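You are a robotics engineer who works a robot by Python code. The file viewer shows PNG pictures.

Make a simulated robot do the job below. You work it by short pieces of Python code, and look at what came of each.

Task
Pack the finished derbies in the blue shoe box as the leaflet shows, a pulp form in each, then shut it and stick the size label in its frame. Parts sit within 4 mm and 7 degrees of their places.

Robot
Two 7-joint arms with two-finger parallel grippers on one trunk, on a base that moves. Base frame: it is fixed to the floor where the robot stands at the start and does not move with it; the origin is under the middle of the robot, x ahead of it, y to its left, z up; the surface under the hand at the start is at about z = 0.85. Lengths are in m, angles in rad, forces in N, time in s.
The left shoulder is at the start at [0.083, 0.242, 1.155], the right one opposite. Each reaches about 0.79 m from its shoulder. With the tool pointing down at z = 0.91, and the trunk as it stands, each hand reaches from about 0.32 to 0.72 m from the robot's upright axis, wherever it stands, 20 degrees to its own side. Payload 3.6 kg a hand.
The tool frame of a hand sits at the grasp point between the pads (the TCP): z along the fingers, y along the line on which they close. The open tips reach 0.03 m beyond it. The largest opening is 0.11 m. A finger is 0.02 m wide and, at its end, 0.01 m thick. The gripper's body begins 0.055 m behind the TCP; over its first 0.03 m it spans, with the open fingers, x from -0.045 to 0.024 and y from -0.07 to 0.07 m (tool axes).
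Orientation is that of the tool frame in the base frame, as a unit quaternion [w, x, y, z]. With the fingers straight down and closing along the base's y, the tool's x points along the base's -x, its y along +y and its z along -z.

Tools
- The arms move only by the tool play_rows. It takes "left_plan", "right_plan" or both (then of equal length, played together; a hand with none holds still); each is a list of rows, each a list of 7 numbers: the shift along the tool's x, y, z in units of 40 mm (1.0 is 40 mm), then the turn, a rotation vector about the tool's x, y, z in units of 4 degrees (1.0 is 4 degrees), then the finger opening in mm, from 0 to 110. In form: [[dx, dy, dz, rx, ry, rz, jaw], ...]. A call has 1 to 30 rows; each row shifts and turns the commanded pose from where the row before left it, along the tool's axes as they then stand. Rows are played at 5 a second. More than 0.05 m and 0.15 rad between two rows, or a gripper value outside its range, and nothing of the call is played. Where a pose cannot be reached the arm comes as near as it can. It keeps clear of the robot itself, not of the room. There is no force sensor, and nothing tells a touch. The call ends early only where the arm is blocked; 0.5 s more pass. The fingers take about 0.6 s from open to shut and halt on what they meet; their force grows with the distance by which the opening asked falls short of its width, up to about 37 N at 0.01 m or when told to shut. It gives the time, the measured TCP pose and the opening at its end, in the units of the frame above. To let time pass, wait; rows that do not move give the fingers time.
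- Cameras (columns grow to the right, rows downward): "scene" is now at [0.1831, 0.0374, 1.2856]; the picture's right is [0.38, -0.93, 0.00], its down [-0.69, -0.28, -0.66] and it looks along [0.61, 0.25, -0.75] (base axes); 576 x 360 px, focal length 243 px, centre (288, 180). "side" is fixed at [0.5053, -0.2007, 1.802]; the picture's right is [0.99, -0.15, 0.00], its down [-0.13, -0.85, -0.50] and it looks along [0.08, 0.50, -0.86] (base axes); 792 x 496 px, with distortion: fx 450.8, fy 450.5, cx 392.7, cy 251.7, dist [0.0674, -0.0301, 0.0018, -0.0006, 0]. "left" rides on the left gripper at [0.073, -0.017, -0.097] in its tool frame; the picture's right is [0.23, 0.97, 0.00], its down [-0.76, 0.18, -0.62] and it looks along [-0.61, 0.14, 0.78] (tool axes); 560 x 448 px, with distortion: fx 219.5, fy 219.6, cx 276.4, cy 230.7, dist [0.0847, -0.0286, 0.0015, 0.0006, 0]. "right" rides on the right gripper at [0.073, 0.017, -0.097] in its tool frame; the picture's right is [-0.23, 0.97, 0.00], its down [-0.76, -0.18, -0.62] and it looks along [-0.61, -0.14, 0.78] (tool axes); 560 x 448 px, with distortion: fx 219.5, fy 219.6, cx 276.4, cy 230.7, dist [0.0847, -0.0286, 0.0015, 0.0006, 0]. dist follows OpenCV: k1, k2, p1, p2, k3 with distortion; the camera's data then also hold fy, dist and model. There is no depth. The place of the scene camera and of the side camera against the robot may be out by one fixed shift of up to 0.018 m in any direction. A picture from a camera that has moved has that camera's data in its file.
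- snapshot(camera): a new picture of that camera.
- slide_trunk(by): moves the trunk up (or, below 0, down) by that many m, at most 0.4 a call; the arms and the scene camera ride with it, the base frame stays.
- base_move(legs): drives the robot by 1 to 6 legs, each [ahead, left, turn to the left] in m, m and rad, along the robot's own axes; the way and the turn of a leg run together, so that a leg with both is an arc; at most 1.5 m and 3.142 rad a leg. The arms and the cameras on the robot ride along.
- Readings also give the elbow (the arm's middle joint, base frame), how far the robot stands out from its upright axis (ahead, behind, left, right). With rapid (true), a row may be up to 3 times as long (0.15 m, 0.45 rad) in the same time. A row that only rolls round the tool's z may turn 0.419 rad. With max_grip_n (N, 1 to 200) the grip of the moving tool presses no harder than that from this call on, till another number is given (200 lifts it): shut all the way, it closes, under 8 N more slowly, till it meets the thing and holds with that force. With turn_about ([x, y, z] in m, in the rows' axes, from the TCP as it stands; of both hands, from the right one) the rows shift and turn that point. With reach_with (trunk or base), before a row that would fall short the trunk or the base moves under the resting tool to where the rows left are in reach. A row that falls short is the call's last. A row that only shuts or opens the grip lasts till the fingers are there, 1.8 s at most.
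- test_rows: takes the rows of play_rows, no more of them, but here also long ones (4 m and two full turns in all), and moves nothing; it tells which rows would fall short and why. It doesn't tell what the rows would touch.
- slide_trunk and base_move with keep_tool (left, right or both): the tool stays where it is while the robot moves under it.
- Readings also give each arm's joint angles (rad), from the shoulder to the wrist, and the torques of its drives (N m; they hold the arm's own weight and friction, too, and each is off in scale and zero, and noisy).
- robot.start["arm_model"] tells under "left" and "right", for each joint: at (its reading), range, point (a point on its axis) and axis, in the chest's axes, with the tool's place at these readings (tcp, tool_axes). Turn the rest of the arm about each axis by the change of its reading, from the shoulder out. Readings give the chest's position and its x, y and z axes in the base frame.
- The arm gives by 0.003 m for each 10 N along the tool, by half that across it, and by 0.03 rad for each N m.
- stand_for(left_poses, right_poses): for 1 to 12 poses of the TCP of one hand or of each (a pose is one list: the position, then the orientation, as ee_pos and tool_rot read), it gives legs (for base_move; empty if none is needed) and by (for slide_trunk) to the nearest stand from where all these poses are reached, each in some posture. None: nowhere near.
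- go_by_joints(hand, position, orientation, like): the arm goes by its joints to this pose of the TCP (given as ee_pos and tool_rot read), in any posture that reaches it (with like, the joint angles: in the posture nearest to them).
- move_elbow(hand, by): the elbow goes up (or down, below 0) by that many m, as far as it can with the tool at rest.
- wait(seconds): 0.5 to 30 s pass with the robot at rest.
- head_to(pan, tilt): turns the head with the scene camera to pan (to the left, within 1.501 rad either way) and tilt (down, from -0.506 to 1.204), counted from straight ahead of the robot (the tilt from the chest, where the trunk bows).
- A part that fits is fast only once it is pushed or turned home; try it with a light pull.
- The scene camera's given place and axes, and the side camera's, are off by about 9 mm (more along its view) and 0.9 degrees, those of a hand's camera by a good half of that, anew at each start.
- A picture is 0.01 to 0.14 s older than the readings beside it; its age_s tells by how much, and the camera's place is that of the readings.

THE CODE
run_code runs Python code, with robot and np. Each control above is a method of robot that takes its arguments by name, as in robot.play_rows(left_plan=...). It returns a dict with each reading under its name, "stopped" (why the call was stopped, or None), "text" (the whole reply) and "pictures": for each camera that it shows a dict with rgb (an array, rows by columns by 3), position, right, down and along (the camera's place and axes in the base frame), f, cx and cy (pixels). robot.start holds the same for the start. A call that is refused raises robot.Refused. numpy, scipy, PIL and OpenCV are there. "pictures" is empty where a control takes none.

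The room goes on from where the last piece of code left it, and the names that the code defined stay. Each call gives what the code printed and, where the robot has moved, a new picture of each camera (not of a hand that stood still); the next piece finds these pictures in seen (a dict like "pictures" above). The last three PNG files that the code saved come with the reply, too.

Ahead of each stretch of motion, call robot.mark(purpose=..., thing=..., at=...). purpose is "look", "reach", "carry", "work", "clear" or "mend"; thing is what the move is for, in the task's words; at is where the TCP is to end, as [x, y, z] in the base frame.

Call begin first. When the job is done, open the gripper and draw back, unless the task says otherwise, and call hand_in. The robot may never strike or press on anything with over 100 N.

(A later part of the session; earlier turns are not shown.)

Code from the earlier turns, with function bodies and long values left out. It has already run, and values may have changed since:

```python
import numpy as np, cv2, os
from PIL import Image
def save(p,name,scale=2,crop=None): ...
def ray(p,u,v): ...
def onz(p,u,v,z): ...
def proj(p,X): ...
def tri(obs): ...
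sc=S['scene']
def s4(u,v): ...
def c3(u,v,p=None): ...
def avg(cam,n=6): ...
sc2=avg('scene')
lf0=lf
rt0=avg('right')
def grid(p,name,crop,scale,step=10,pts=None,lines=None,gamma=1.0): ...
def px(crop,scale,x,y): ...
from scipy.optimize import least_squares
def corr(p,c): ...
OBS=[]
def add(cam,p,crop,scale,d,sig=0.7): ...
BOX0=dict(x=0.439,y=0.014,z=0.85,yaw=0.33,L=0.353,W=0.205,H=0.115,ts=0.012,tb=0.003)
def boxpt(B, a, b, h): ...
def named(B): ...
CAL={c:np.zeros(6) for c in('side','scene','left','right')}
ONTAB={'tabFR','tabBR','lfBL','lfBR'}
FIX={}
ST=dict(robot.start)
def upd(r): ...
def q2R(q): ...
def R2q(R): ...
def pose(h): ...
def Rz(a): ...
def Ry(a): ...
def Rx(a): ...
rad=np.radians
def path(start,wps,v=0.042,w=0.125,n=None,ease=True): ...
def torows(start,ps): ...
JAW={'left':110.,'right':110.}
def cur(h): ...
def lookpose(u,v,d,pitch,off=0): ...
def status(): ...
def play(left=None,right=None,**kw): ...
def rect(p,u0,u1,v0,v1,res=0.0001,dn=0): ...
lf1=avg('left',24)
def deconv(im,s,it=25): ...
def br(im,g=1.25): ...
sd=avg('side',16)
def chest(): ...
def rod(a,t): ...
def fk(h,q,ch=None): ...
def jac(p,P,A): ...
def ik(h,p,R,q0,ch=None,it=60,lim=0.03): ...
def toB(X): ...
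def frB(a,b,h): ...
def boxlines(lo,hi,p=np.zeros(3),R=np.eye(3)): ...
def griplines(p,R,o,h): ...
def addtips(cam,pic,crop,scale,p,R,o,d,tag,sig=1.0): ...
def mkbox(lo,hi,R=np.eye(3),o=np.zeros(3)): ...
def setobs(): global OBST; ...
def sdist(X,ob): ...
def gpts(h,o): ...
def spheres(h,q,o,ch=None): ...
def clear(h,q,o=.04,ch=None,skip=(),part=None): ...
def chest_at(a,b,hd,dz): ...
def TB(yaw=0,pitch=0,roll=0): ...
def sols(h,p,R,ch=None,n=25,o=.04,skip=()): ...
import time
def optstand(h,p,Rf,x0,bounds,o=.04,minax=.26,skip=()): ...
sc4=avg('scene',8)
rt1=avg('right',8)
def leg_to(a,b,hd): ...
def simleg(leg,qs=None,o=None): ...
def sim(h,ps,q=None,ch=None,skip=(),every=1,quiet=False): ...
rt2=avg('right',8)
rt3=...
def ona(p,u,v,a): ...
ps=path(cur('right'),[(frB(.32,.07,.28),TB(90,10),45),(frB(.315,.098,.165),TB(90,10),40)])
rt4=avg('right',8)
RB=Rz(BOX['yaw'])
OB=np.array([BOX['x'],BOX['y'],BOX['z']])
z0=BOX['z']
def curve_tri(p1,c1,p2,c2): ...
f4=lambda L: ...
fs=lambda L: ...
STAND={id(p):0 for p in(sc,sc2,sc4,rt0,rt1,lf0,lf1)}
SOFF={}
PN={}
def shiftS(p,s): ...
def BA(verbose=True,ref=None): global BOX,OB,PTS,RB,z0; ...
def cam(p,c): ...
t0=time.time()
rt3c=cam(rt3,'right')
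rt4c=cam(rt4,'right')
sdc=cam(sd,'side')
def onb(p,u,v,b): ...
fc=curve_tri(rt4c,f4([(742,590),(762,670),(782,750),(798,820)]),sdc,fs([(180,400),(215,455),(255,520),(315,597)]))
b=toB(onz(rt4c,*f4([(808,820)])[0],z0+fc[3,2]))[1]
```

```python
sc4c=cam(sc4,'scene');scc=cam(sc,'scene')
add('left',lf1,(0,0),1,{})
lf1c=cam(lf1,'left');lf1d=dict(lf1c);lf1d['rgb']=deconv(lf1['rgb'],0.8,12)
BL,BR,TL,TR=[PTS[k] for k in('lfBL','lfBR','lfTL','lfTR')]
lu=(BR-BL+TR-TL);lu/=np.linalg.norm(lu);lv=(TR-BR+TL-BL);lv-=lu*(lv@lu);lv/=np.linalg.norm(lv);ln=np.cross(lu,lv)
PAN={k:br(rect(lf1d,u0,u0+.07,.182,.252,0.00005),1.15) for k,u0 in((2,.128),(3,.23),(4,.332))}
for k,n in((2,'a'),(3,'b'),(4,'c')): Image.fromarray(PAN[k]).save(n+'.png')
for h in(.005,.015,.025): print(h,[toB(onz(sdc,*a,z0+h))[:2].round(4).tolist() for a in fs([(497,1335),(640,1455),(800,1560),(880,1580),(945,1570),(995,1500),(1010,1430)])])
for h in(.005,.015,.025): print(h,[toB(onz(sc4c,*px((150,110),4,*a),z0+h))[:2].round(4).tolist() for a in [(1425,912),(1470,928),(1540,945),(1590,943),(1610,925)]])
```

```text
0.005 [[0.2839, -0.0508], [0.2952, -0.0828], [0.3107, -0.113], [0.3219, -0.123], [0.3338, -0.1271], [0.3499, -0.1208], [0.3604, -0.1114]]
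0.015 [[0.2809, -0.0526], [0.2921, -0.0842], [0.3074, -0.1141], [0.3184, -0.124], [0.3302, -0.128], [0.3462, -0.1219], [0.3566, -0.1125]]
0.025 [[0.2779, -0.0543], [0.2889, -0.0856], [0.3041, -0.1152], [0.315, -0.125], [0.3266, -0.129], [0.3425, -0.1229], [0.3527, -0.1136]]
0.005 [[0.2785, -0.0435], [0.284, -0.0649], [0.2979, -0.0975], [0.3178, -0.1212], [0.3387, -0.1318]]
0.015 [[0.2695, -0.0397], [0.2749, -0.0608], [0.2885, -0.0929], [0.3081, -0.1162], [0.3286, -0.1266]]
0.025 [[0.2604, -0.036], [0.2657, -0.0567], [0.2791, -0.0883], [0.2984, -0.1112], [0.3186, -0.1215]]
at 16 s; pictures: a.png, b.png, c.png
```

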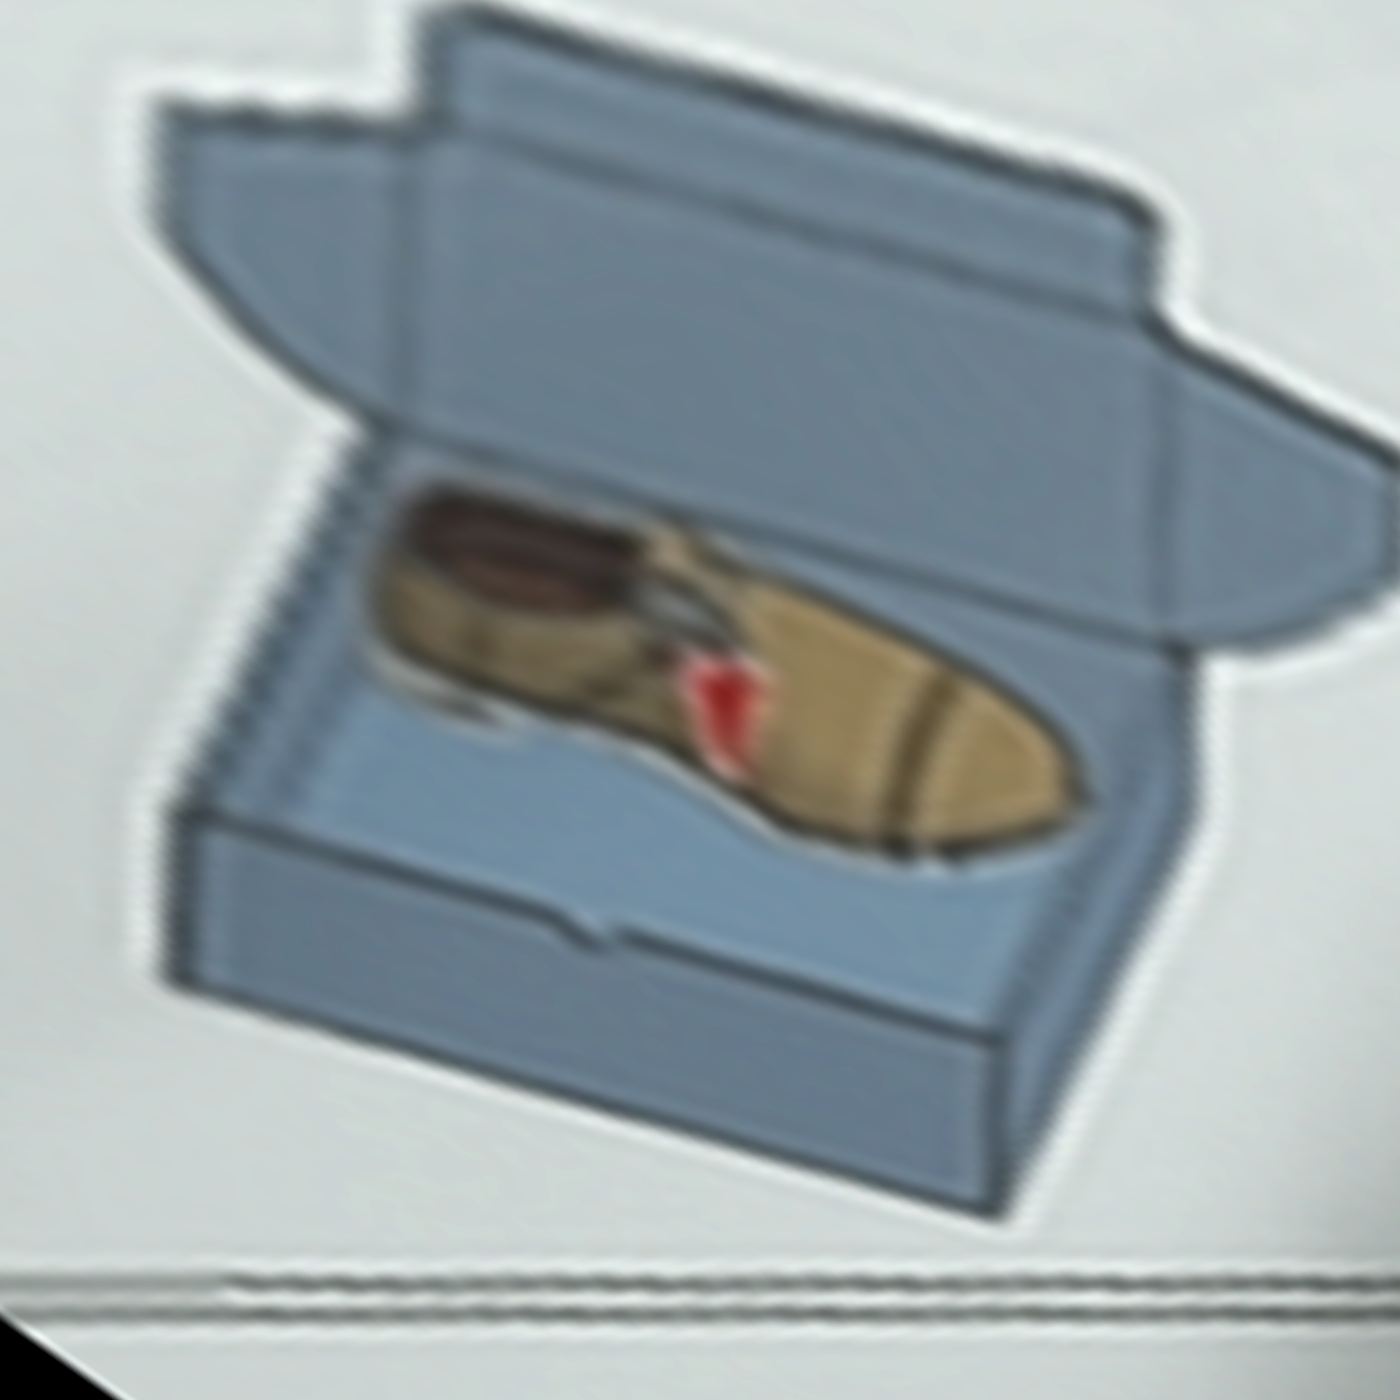

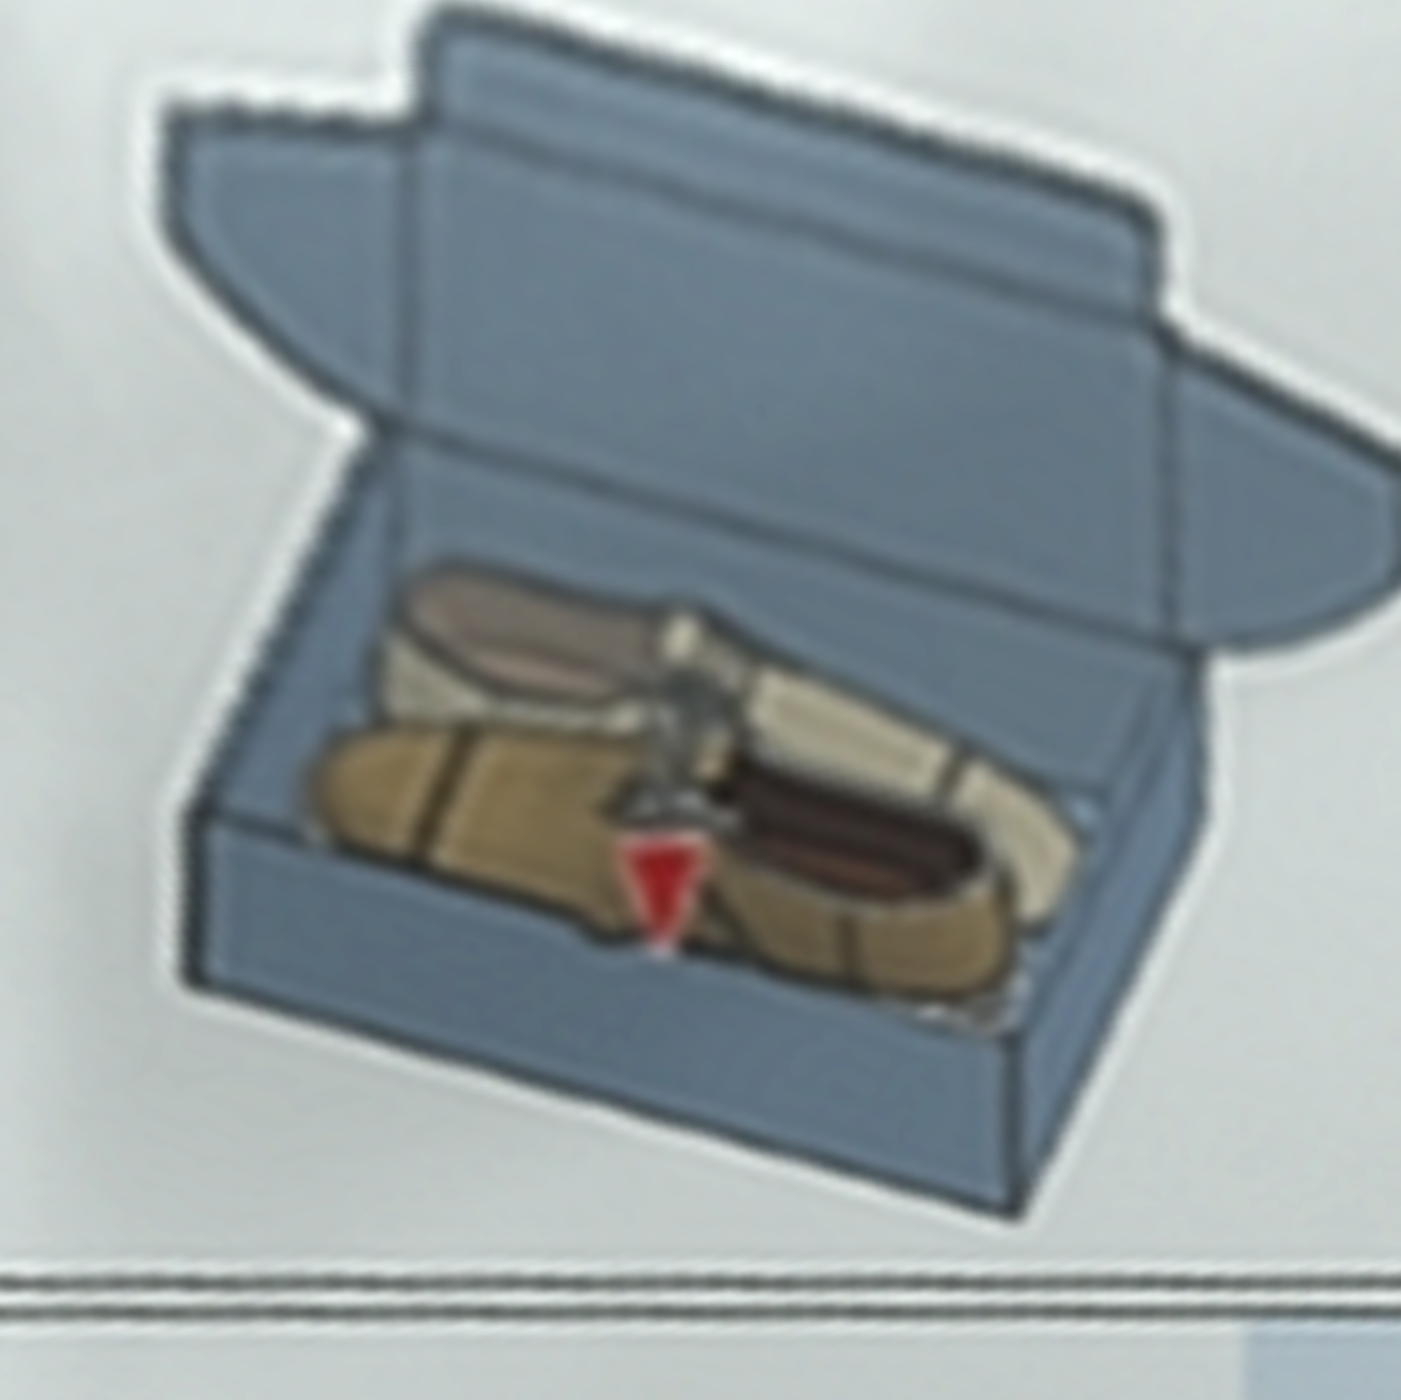

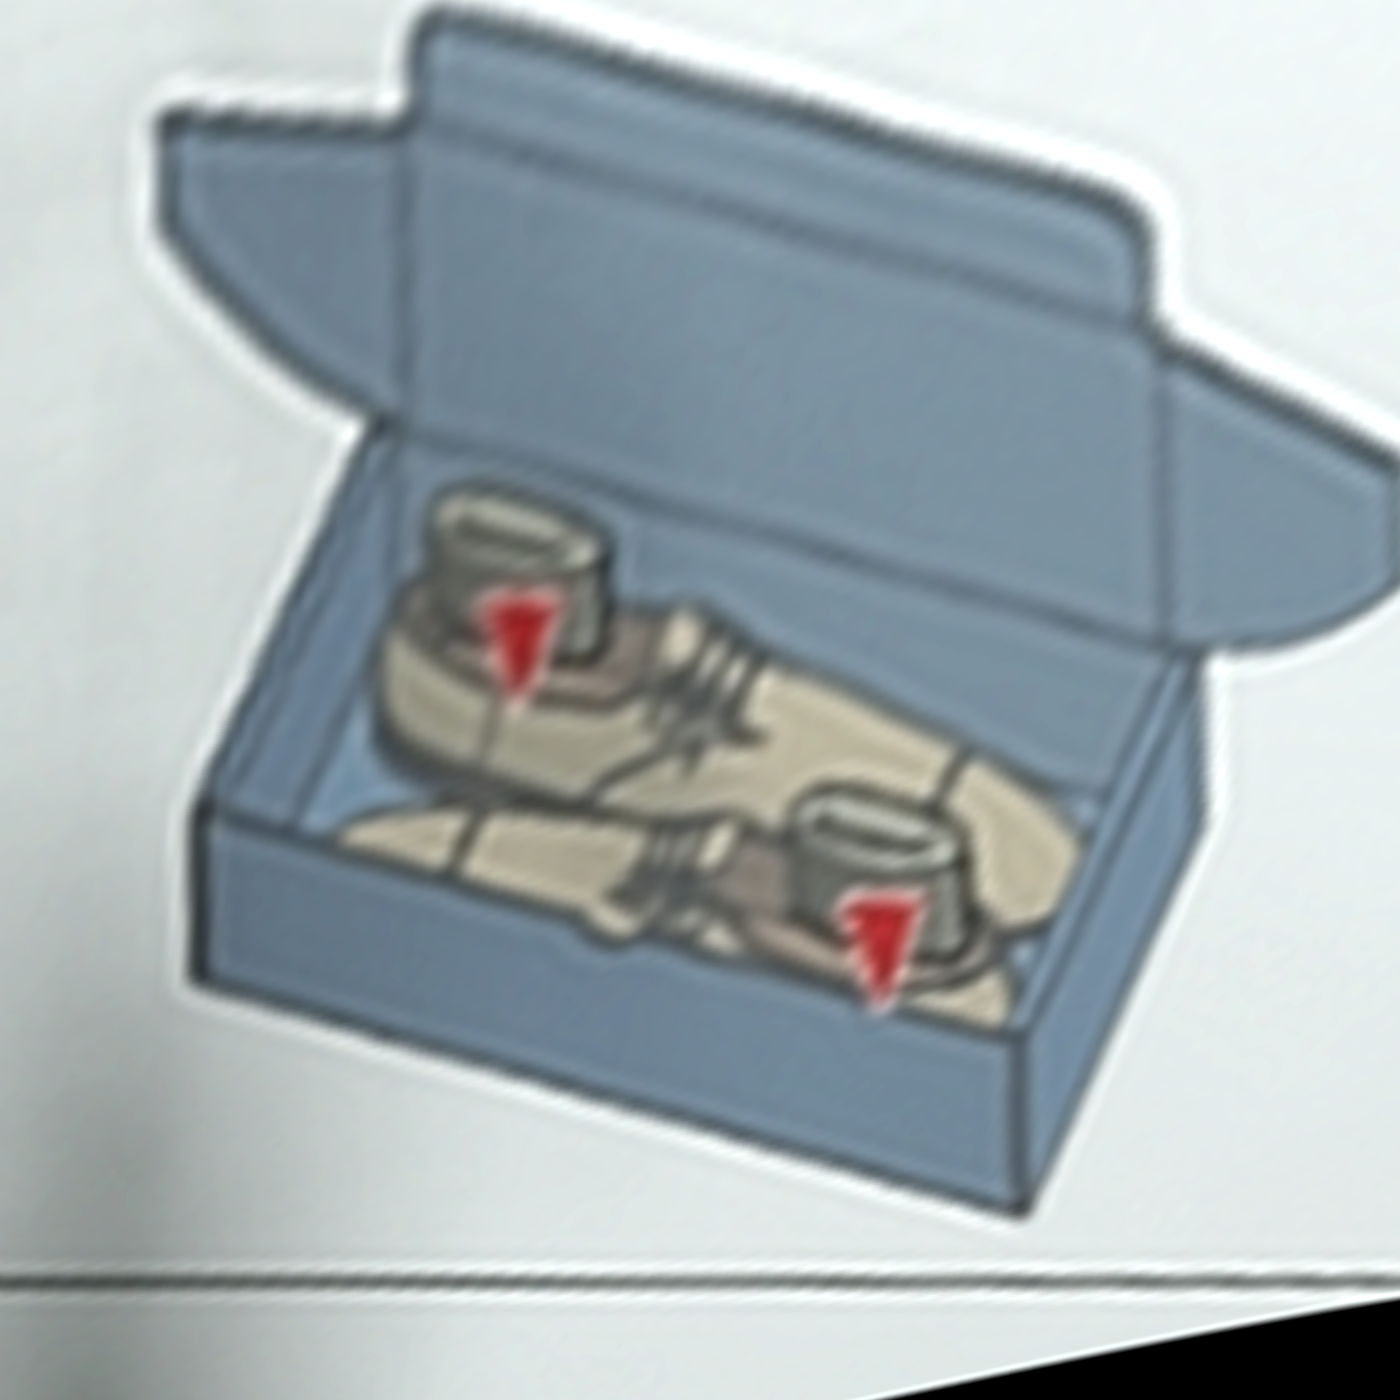

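```python
L_,W_,H_=BOX['L'],BOX['W'],BOX['H']
cor3=np.array([(0,L_,0),(0,L_,H_),(0,0,0),(0,0,H_),(W_,0,H_),(W_,0,0),(W_,L_,H_)])
cl={4:[(196,982),(200,808),(1022,1214),(1022,1040),(1203,652),(1205,825),(378,425)],3:[(192,984),(194,810),(1016,1216),(1014,1038),(1200,652),(1205,820),(378,428)],2:[(176,984),(180,812),(998,1214),(996,1040),(1192,652),(1196,812),(372,428)]}
AF={}
for k in cl:
    A=np.c_[cor3,np.ones(7)];AF[k]=np.linalg.lstsq(A,np.array(cl[k],float),rcond=None)[0];print(k,AF[k].T.round(0).tolist(),np.abs(A@AF[k]-cl[k]).max())
oz=lambda p,L,h:np.array([toB(onz(p,*a,z0+hh)) for a,hh in zip(L,np.broadcast_to(h,len(L)))])
soleF=oz(rt3c,f4([(822,330),(826,240),(834,170),(834,90),(827,0)]),.006)
toe=oz(sdc,fs([(497,1335),(640,1455),(800,1560),(880,1580),(945,1570),(995,1500),(1010,1430)]),[.004,.007,.01,.012,.012,.012,.015])
soleB=oz(rt3c,f4([(482,0),(495,100),(520,200),(555,290),(600,400)]),[.01,.01,.012,.015,.02])
soleF0=oz(rt4c,f4([(790,490),(765,400),(745,270),(735,130),(735,0)]),[.02,.017,.014,.012,.01])
print(soleF0,soleF,toe,soleB,sep='\n')
hc=lambda b:np.interp(b,[.075,.09,.105,.12,.14,.155,.166],[.072,.069,.069,.071,.077,.083,.0866])
def oncol(p,L):
    out=[]
    for a in L:
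        h=.07
        for i in range(8): X=toB(onz(p,*a,z0+h));h=hc(X[1])
        out.append(X)
    return np.array(out)
collar=oncol(rt3c,f4([(822,565),(835,620),(846,690),(850,750),(842,795),(820,822),(793,830),(765,824),(740,795),(718,750),(697,695),(678,630),(670,580)]));print(collar)
cap=oz(sdc,fs([(540,1355),(600,1300),(680,1245),(790,1190),(880,1145),(945,1137)]),[.012,.032,.044,.046,.040,.022]);print(cap)
LP={k[2:]:toB(v) for k,v in PTS.items() if k[:2]=='L_'}
SH=dict(sole=np.vstack([soleF0[:2],soleF,toe[1:],soleB]),collar=collar,cap=cap,tg=np.array([LP['tgF'],LP['tgB']]),st=np.array([LP['stF'],LP['x1'],LP['stB']]),x=np.array([LP['x1'],LP['x2'],LP['x3']]))
C0=np.array([.333,.022,0])
def place(a,b,yaw,mir=False,dz=.003):
    return {k:((v-C0)*[-1 if mir else 1,1,1])@Rz(rad(yaw)).T+[a,b,dz] for k,v in SH.items()}
def draw(k,models,crop=(150,400,1250,1100)):
    im=PAN[k].copy()
    for m,col in models:
        for v in m.values():
            q=np.c_[v,np.ones(len(v))]@AF[k];cv2.polylines(im,[q.round().astype(np.int32)],False,col,2,cv2.LINE_AA)
    return im[crop[1]:crop[3],crop[0]:crop[2]]
Image.fromarray(np.vstack([np.hstack([draw(2,[(place(.16,.178,2,False,.05),(255,0,0))]),draw(2,[(place(.16,.178,-2,True,.05),(0,255,0))])]),np.hstack([draw(4,[(place(.16,.178,2),(255,0,0)),(place(.056,.178,178,True),(0,255,0))]),draw(3,[(place(.16,.178,2),(255,0,0)),(place(.056,.178,178,True,.05),(0,255,0))])])])).save('a.png')
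```

```text
4 [[841.0, -2320.0, 3.0, 1022.0], [-1794.0, -647.0, -1518.0, 1213.0]] 2.2499999999994316
3 [[867.0, -2314.0, -16.0, 1016.0], [-1800.0, -638.0, -1512.0, 1212.0]] 4.4999999999990905
2 [[910.0, -2307.0, -9.0, 998.0], [-1817.0, -634.0, -1470.0, 1209.0]] 5.500000000000682
[[0.3036 0.0817 0.02  ]
 [0.305  0.0681 0.017 ]
 [0.3043 0.0508 0.014 ]
 [0.3018 0.0347 0.012 ]
 [0.2984 0.0216 0.01  ]]
[[ 0.2995  0.0314  0.006 ]
 [ 0.2938  0.0091  0.006 ]
 [ 0.2882 -0.0065  0.006 ]
 [ 0.2849 -0.0237  0.006 ]
 [ 0.2835 -0.0421  0.006 ]]
[[ 0.2842 -0.0507  0.004 ]
 [ 0.2946 -0.083   0.007 ]
 [ 0.3091 -0.1136  0.01  ]
 [ 0.3195 -0.1237  0.012 ]
 [ 0.3313 -0.1278  0.012 ]
 [ 0.3473 -0.1215  0.012 ]
 [ 0.3566 -0.1125  0.015 ]]
[[ 0.3789 -0.064   0.01  ]
 [ 0.3837 -0.0446  0.01  ]
 [ 0.3851 -0.0228  0.012 ]
 [ 0.3824 -0.0006  0.015 ]
 [ 0.3779  0.0293  0.02  ]]
[[0.3133 0.0783 0.0713]
 [0.3123 0.0979 0.069 ]
 [0.3129 0.1221 0.0716]
 [0.3155 0.1421 0.0778]
 [0.3217 0.1564 0.0834]
 [0.3322 0.1641 0.086 ]
 [0.3433 0.1647 0.0862]
 [0.3536 0.1602 0.0847]
 [0.3606 0.1482 0.0803]
 [0.3648 0.1314 0.0744]
 [0.3673 0.1112 0.0698]
 [0.3673 0.0875 0.0695]
 [0.3648 0.0702 0.072 ]]
[[ 0.2869 -0.0591  0.012 ]
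 [ 0.2966 -0.059   0.032 ]
 [ 0.3118 -0.0593  0.044 ]
 [ 0.3353 -0.0605  0.046 ]
 [ 0.3577 -0.0601  0.04  ]
 [ 0.3769 -0.0615  0.022 ]]
at 16 s; pictures: none, as the robot has not moved
```

View /workdir/runs/start0/a.png

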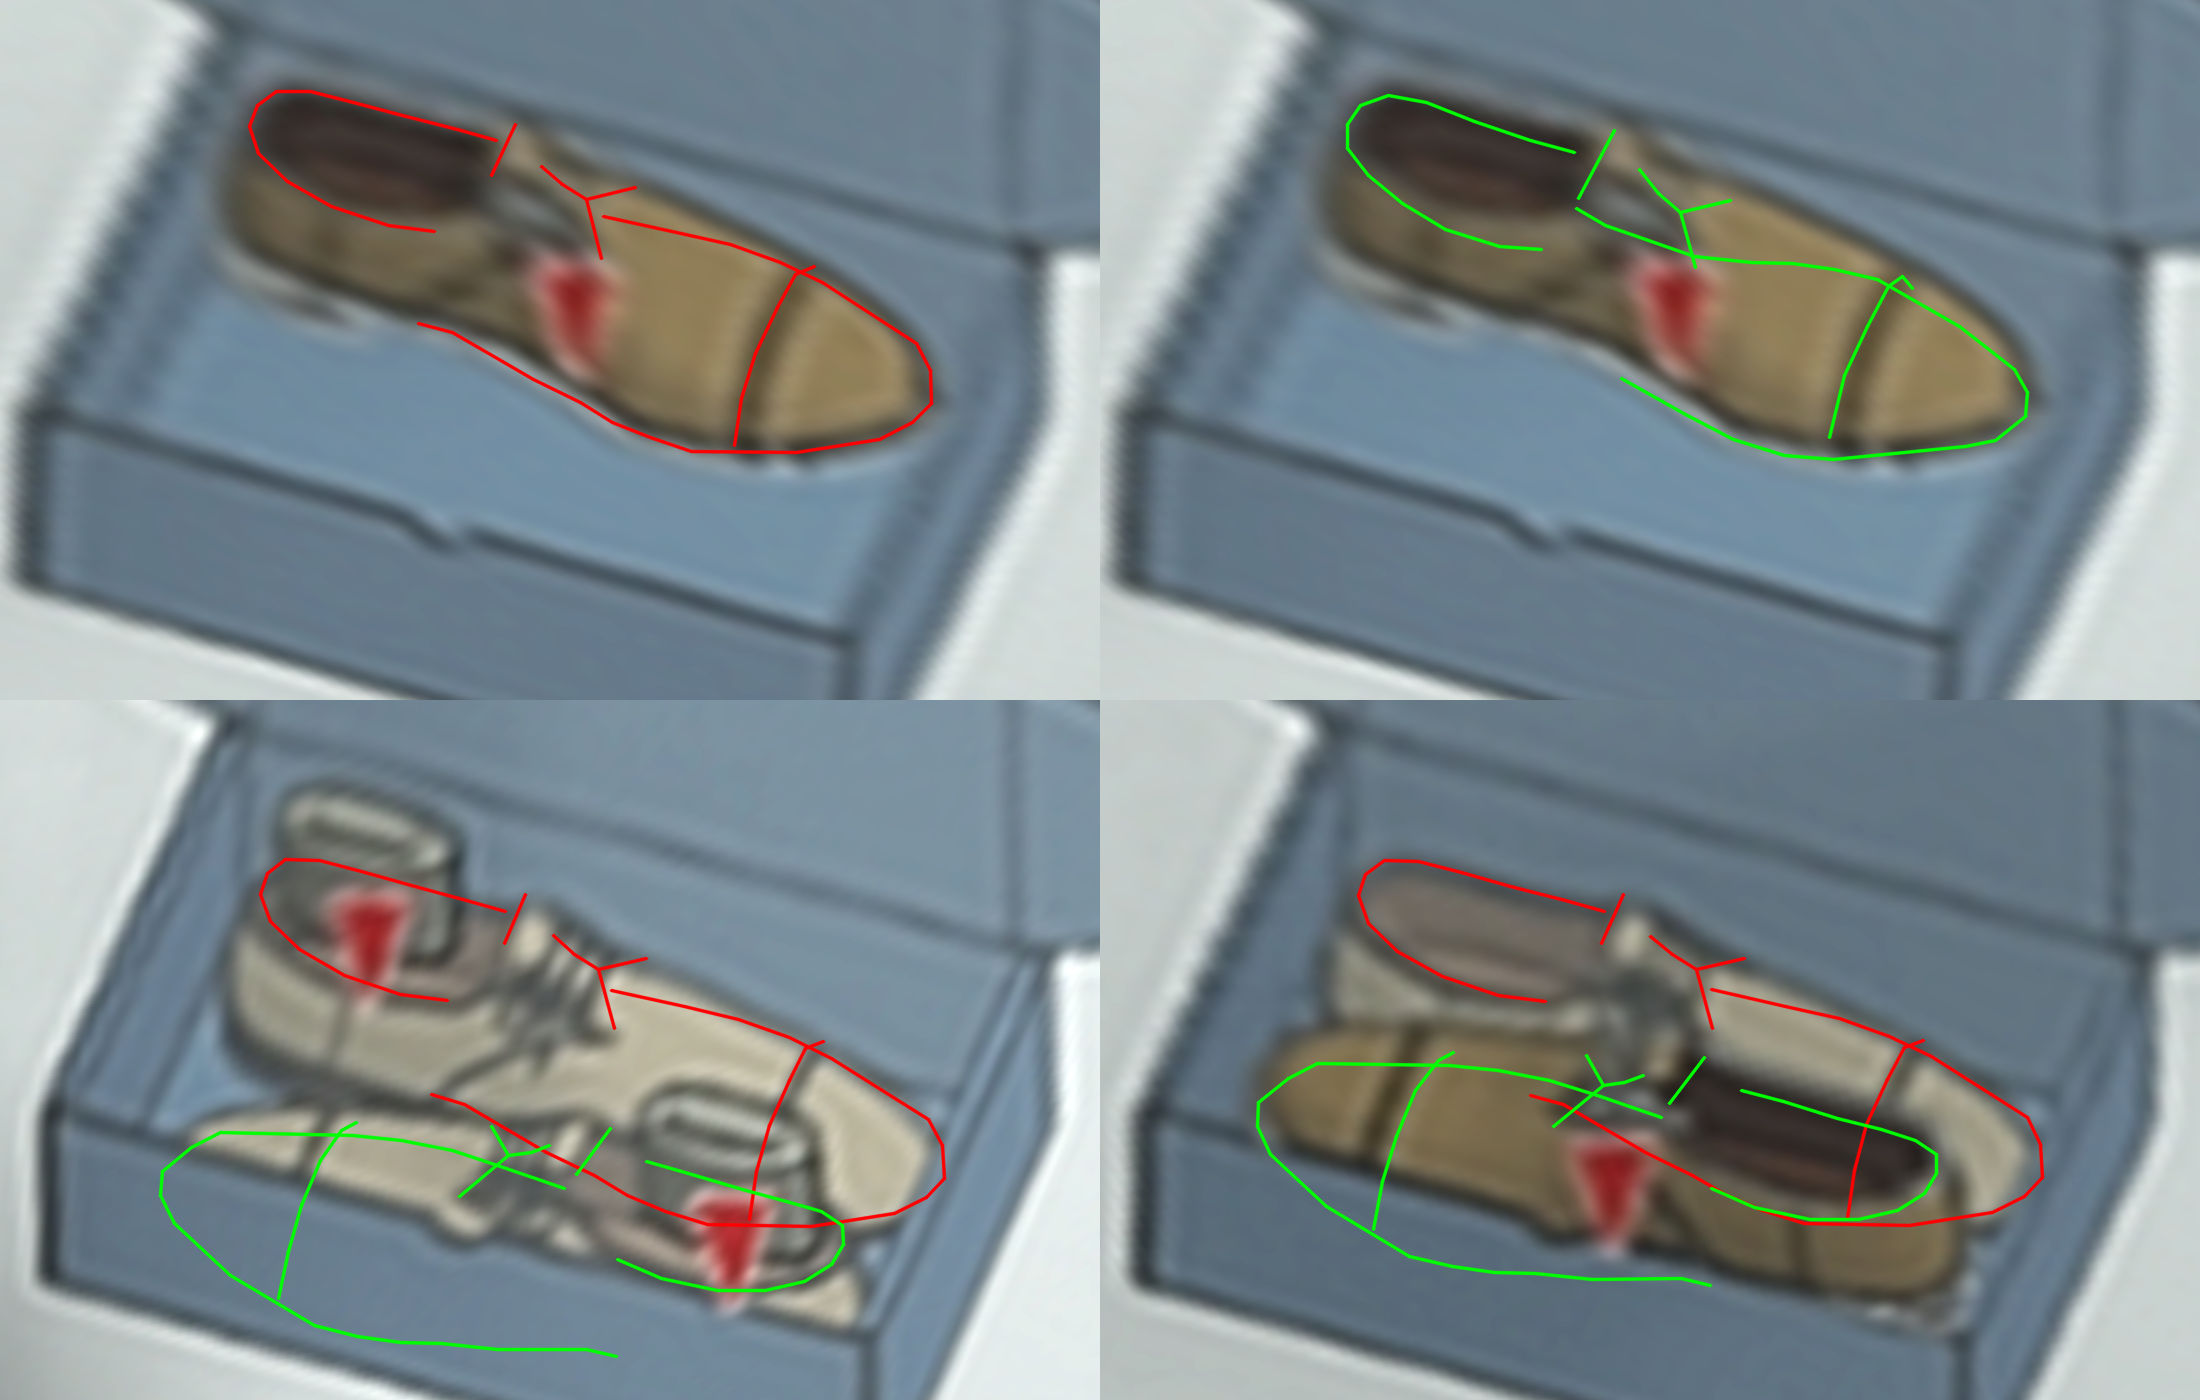

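```python
Rg=TB(90,6,13);pg=frB(.3097,.102,.066)
ps=path(cur('right'),[(pg-Rg[:,2]*.055,Rg,30),(pg,Rg,30)],v=.025,w=.09)
qg=sim('right',ps,every=2)
t=robot.test_rows(right_plan=torows(cur('right'),ps))['text'];print(t)
if 'every row' in t:
    robot.mark(purpose='reach',thing='left derby',at=pg.tolist())
    r=play(right=ps);status()
    rt5=avg('right',6);P5=pose('right');save(rt5,'b.png',5,(120,0,440,290))
```

```text
0 [0.318 0.097 0.158] [ 1.72  1.12 -2.13  1.64  1.95 -1.1   0.14] e0.000 clr 0.046 lid 48 elb [ 0.27 -0.19  0.48]
2 [0.322 0.096 0.124] [ 1.58  1.03 -2.09  1.4   2.24 -1.17 -0.1 ] e0.000 clr 0.063 lid 50 elb [ 0.27 -0.16  0.46]
4 [0.313 0.1   0.077] [ 1.46  0.95 -2.08  1.3   2.26 -1.08 -0.18] e0.000 clr 0.043 table 11 elb [ 0.27 -0.14  0.43]
5 [0.31  0.102 0.066] [ 1.44  0.93 -2.07  1.29  2.25 -1.05 -0.19] e0.000 clr 0.032 table 11 elb [ 0.26 -0.13  0.42]
worst (np.float64(0.03180397810041059), 'table', 11)
every row is in reach
right err mm [-2.3  0.1  0. ] deg [-0.09 -0.33  0.07] open 0.0307
left [-0.2212  0.4039  1.256 ] open 0.11 q [ 1.48  2.05 -1.57  2.31  0.4  -0.79  1.68] elbow [-0.3204, -0.0371, 1.3456]
right [0.701  0.2152 0.9151] open 0.0307 q [ 1.43  0.93 -2.07  1.29  2.23 -1.04 -0.18] elbow [0.7359, -0.0183, 1.2748]
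t 17.9 base [0.2097, -0.1131, 1.282] trunk [-0.44, 0.323] chest [0.2155, -0.0952, 1.3282] [0.2852, 0.9571, -0.0506]
at 18 s; pictures: scene, right, side, b.png
```

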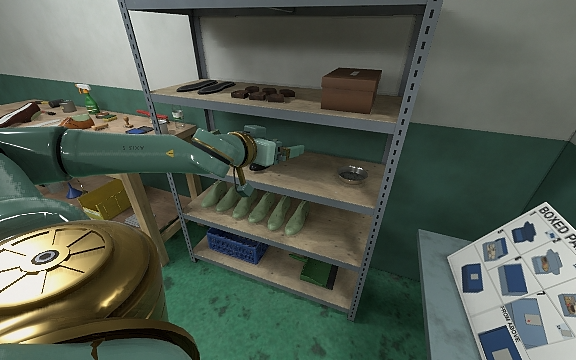

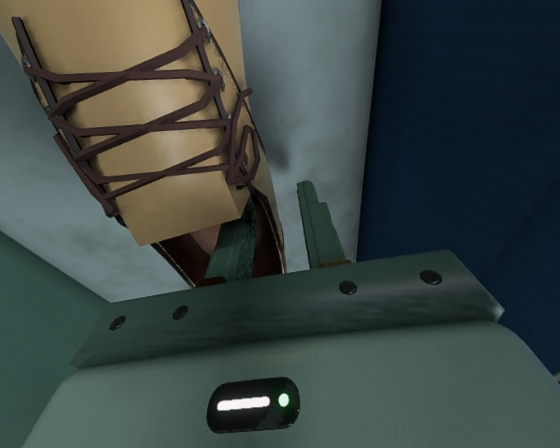

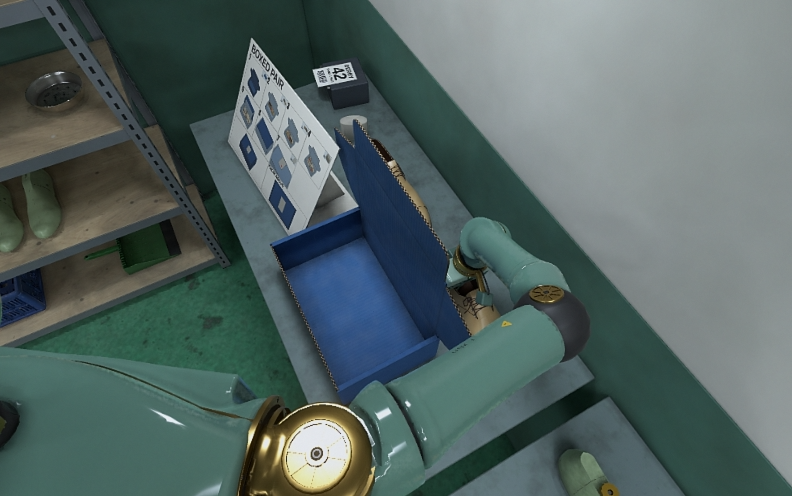

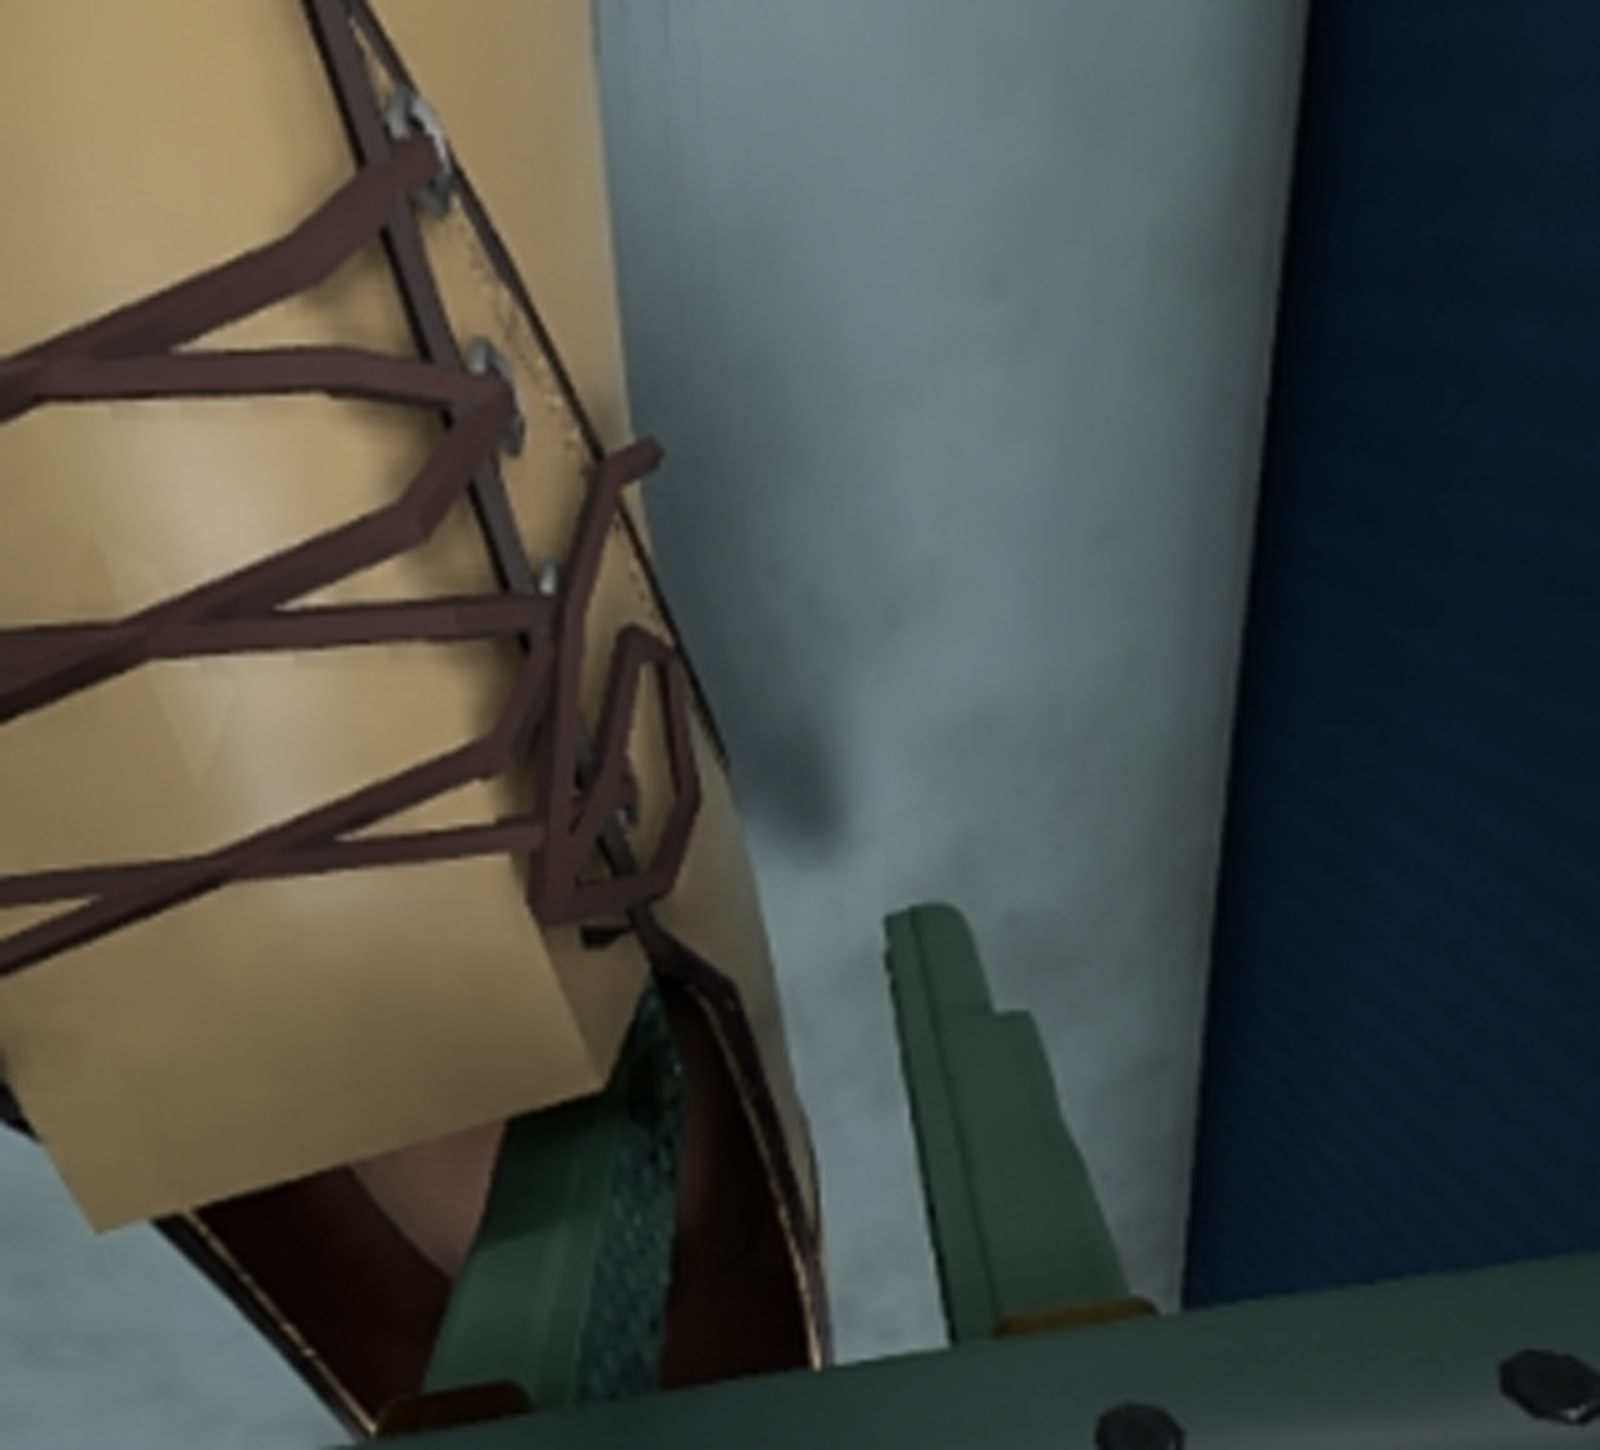

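```python
def jaw(h,mm,n=1,**kw):
    r=upd(robot.play_rows(**{h+'_plan':[[0,0,0,0,0,0,mm]]*n},**kw));JAW[h]=float(mm);print(h,'open',ST[h+'_opening'],r['stopped']);return r
jaw('right',0);status()
rt6=avg('right',6);P6=pose('right')
def two(a,b,crop,s,name,g=.75):
    f=lambda p:cv2.resize((255*(p['rgb'][crop[1]:crop[3],crop[0]:crop[2]]/255.)**g).astype(np.uint8),None,fx=s,fy=s,interpolation=cv2.INTER_CUBIC)
    Image.fromarray(np.hstack([f(a),f(b)])).save(name)
two(rt5,rt6,(0,0,320,280),3,'b.png')
save(rt5,'a.png',5,(0,0,320,280))
```

```text
right open 0.0057 None
left [-0.2217  0.4035  1.2558] open 0.11 q [ 1.48  2.05 -1.57  2.31  0.4  -0.79  1.68] elbow [-0.3204, -0.0371, 1.3456]
right [0.7041 0.2151 0.9172] open 0.0057 q [ 1.44  0.93 -2.08  1.3   2.2  -1.03 -0.15] elbow [0.7331, -0.0209, 1.2786]
t 18.7 base [0.2098, -0.1131, 1.282] trunk [-0.44, 0.323] chest [0.215, -0.0956, 1.3283] [0.2853, 0.9571, -0.0501]
at 19 s; pictures: scene, right, side, b.png, a.png
```

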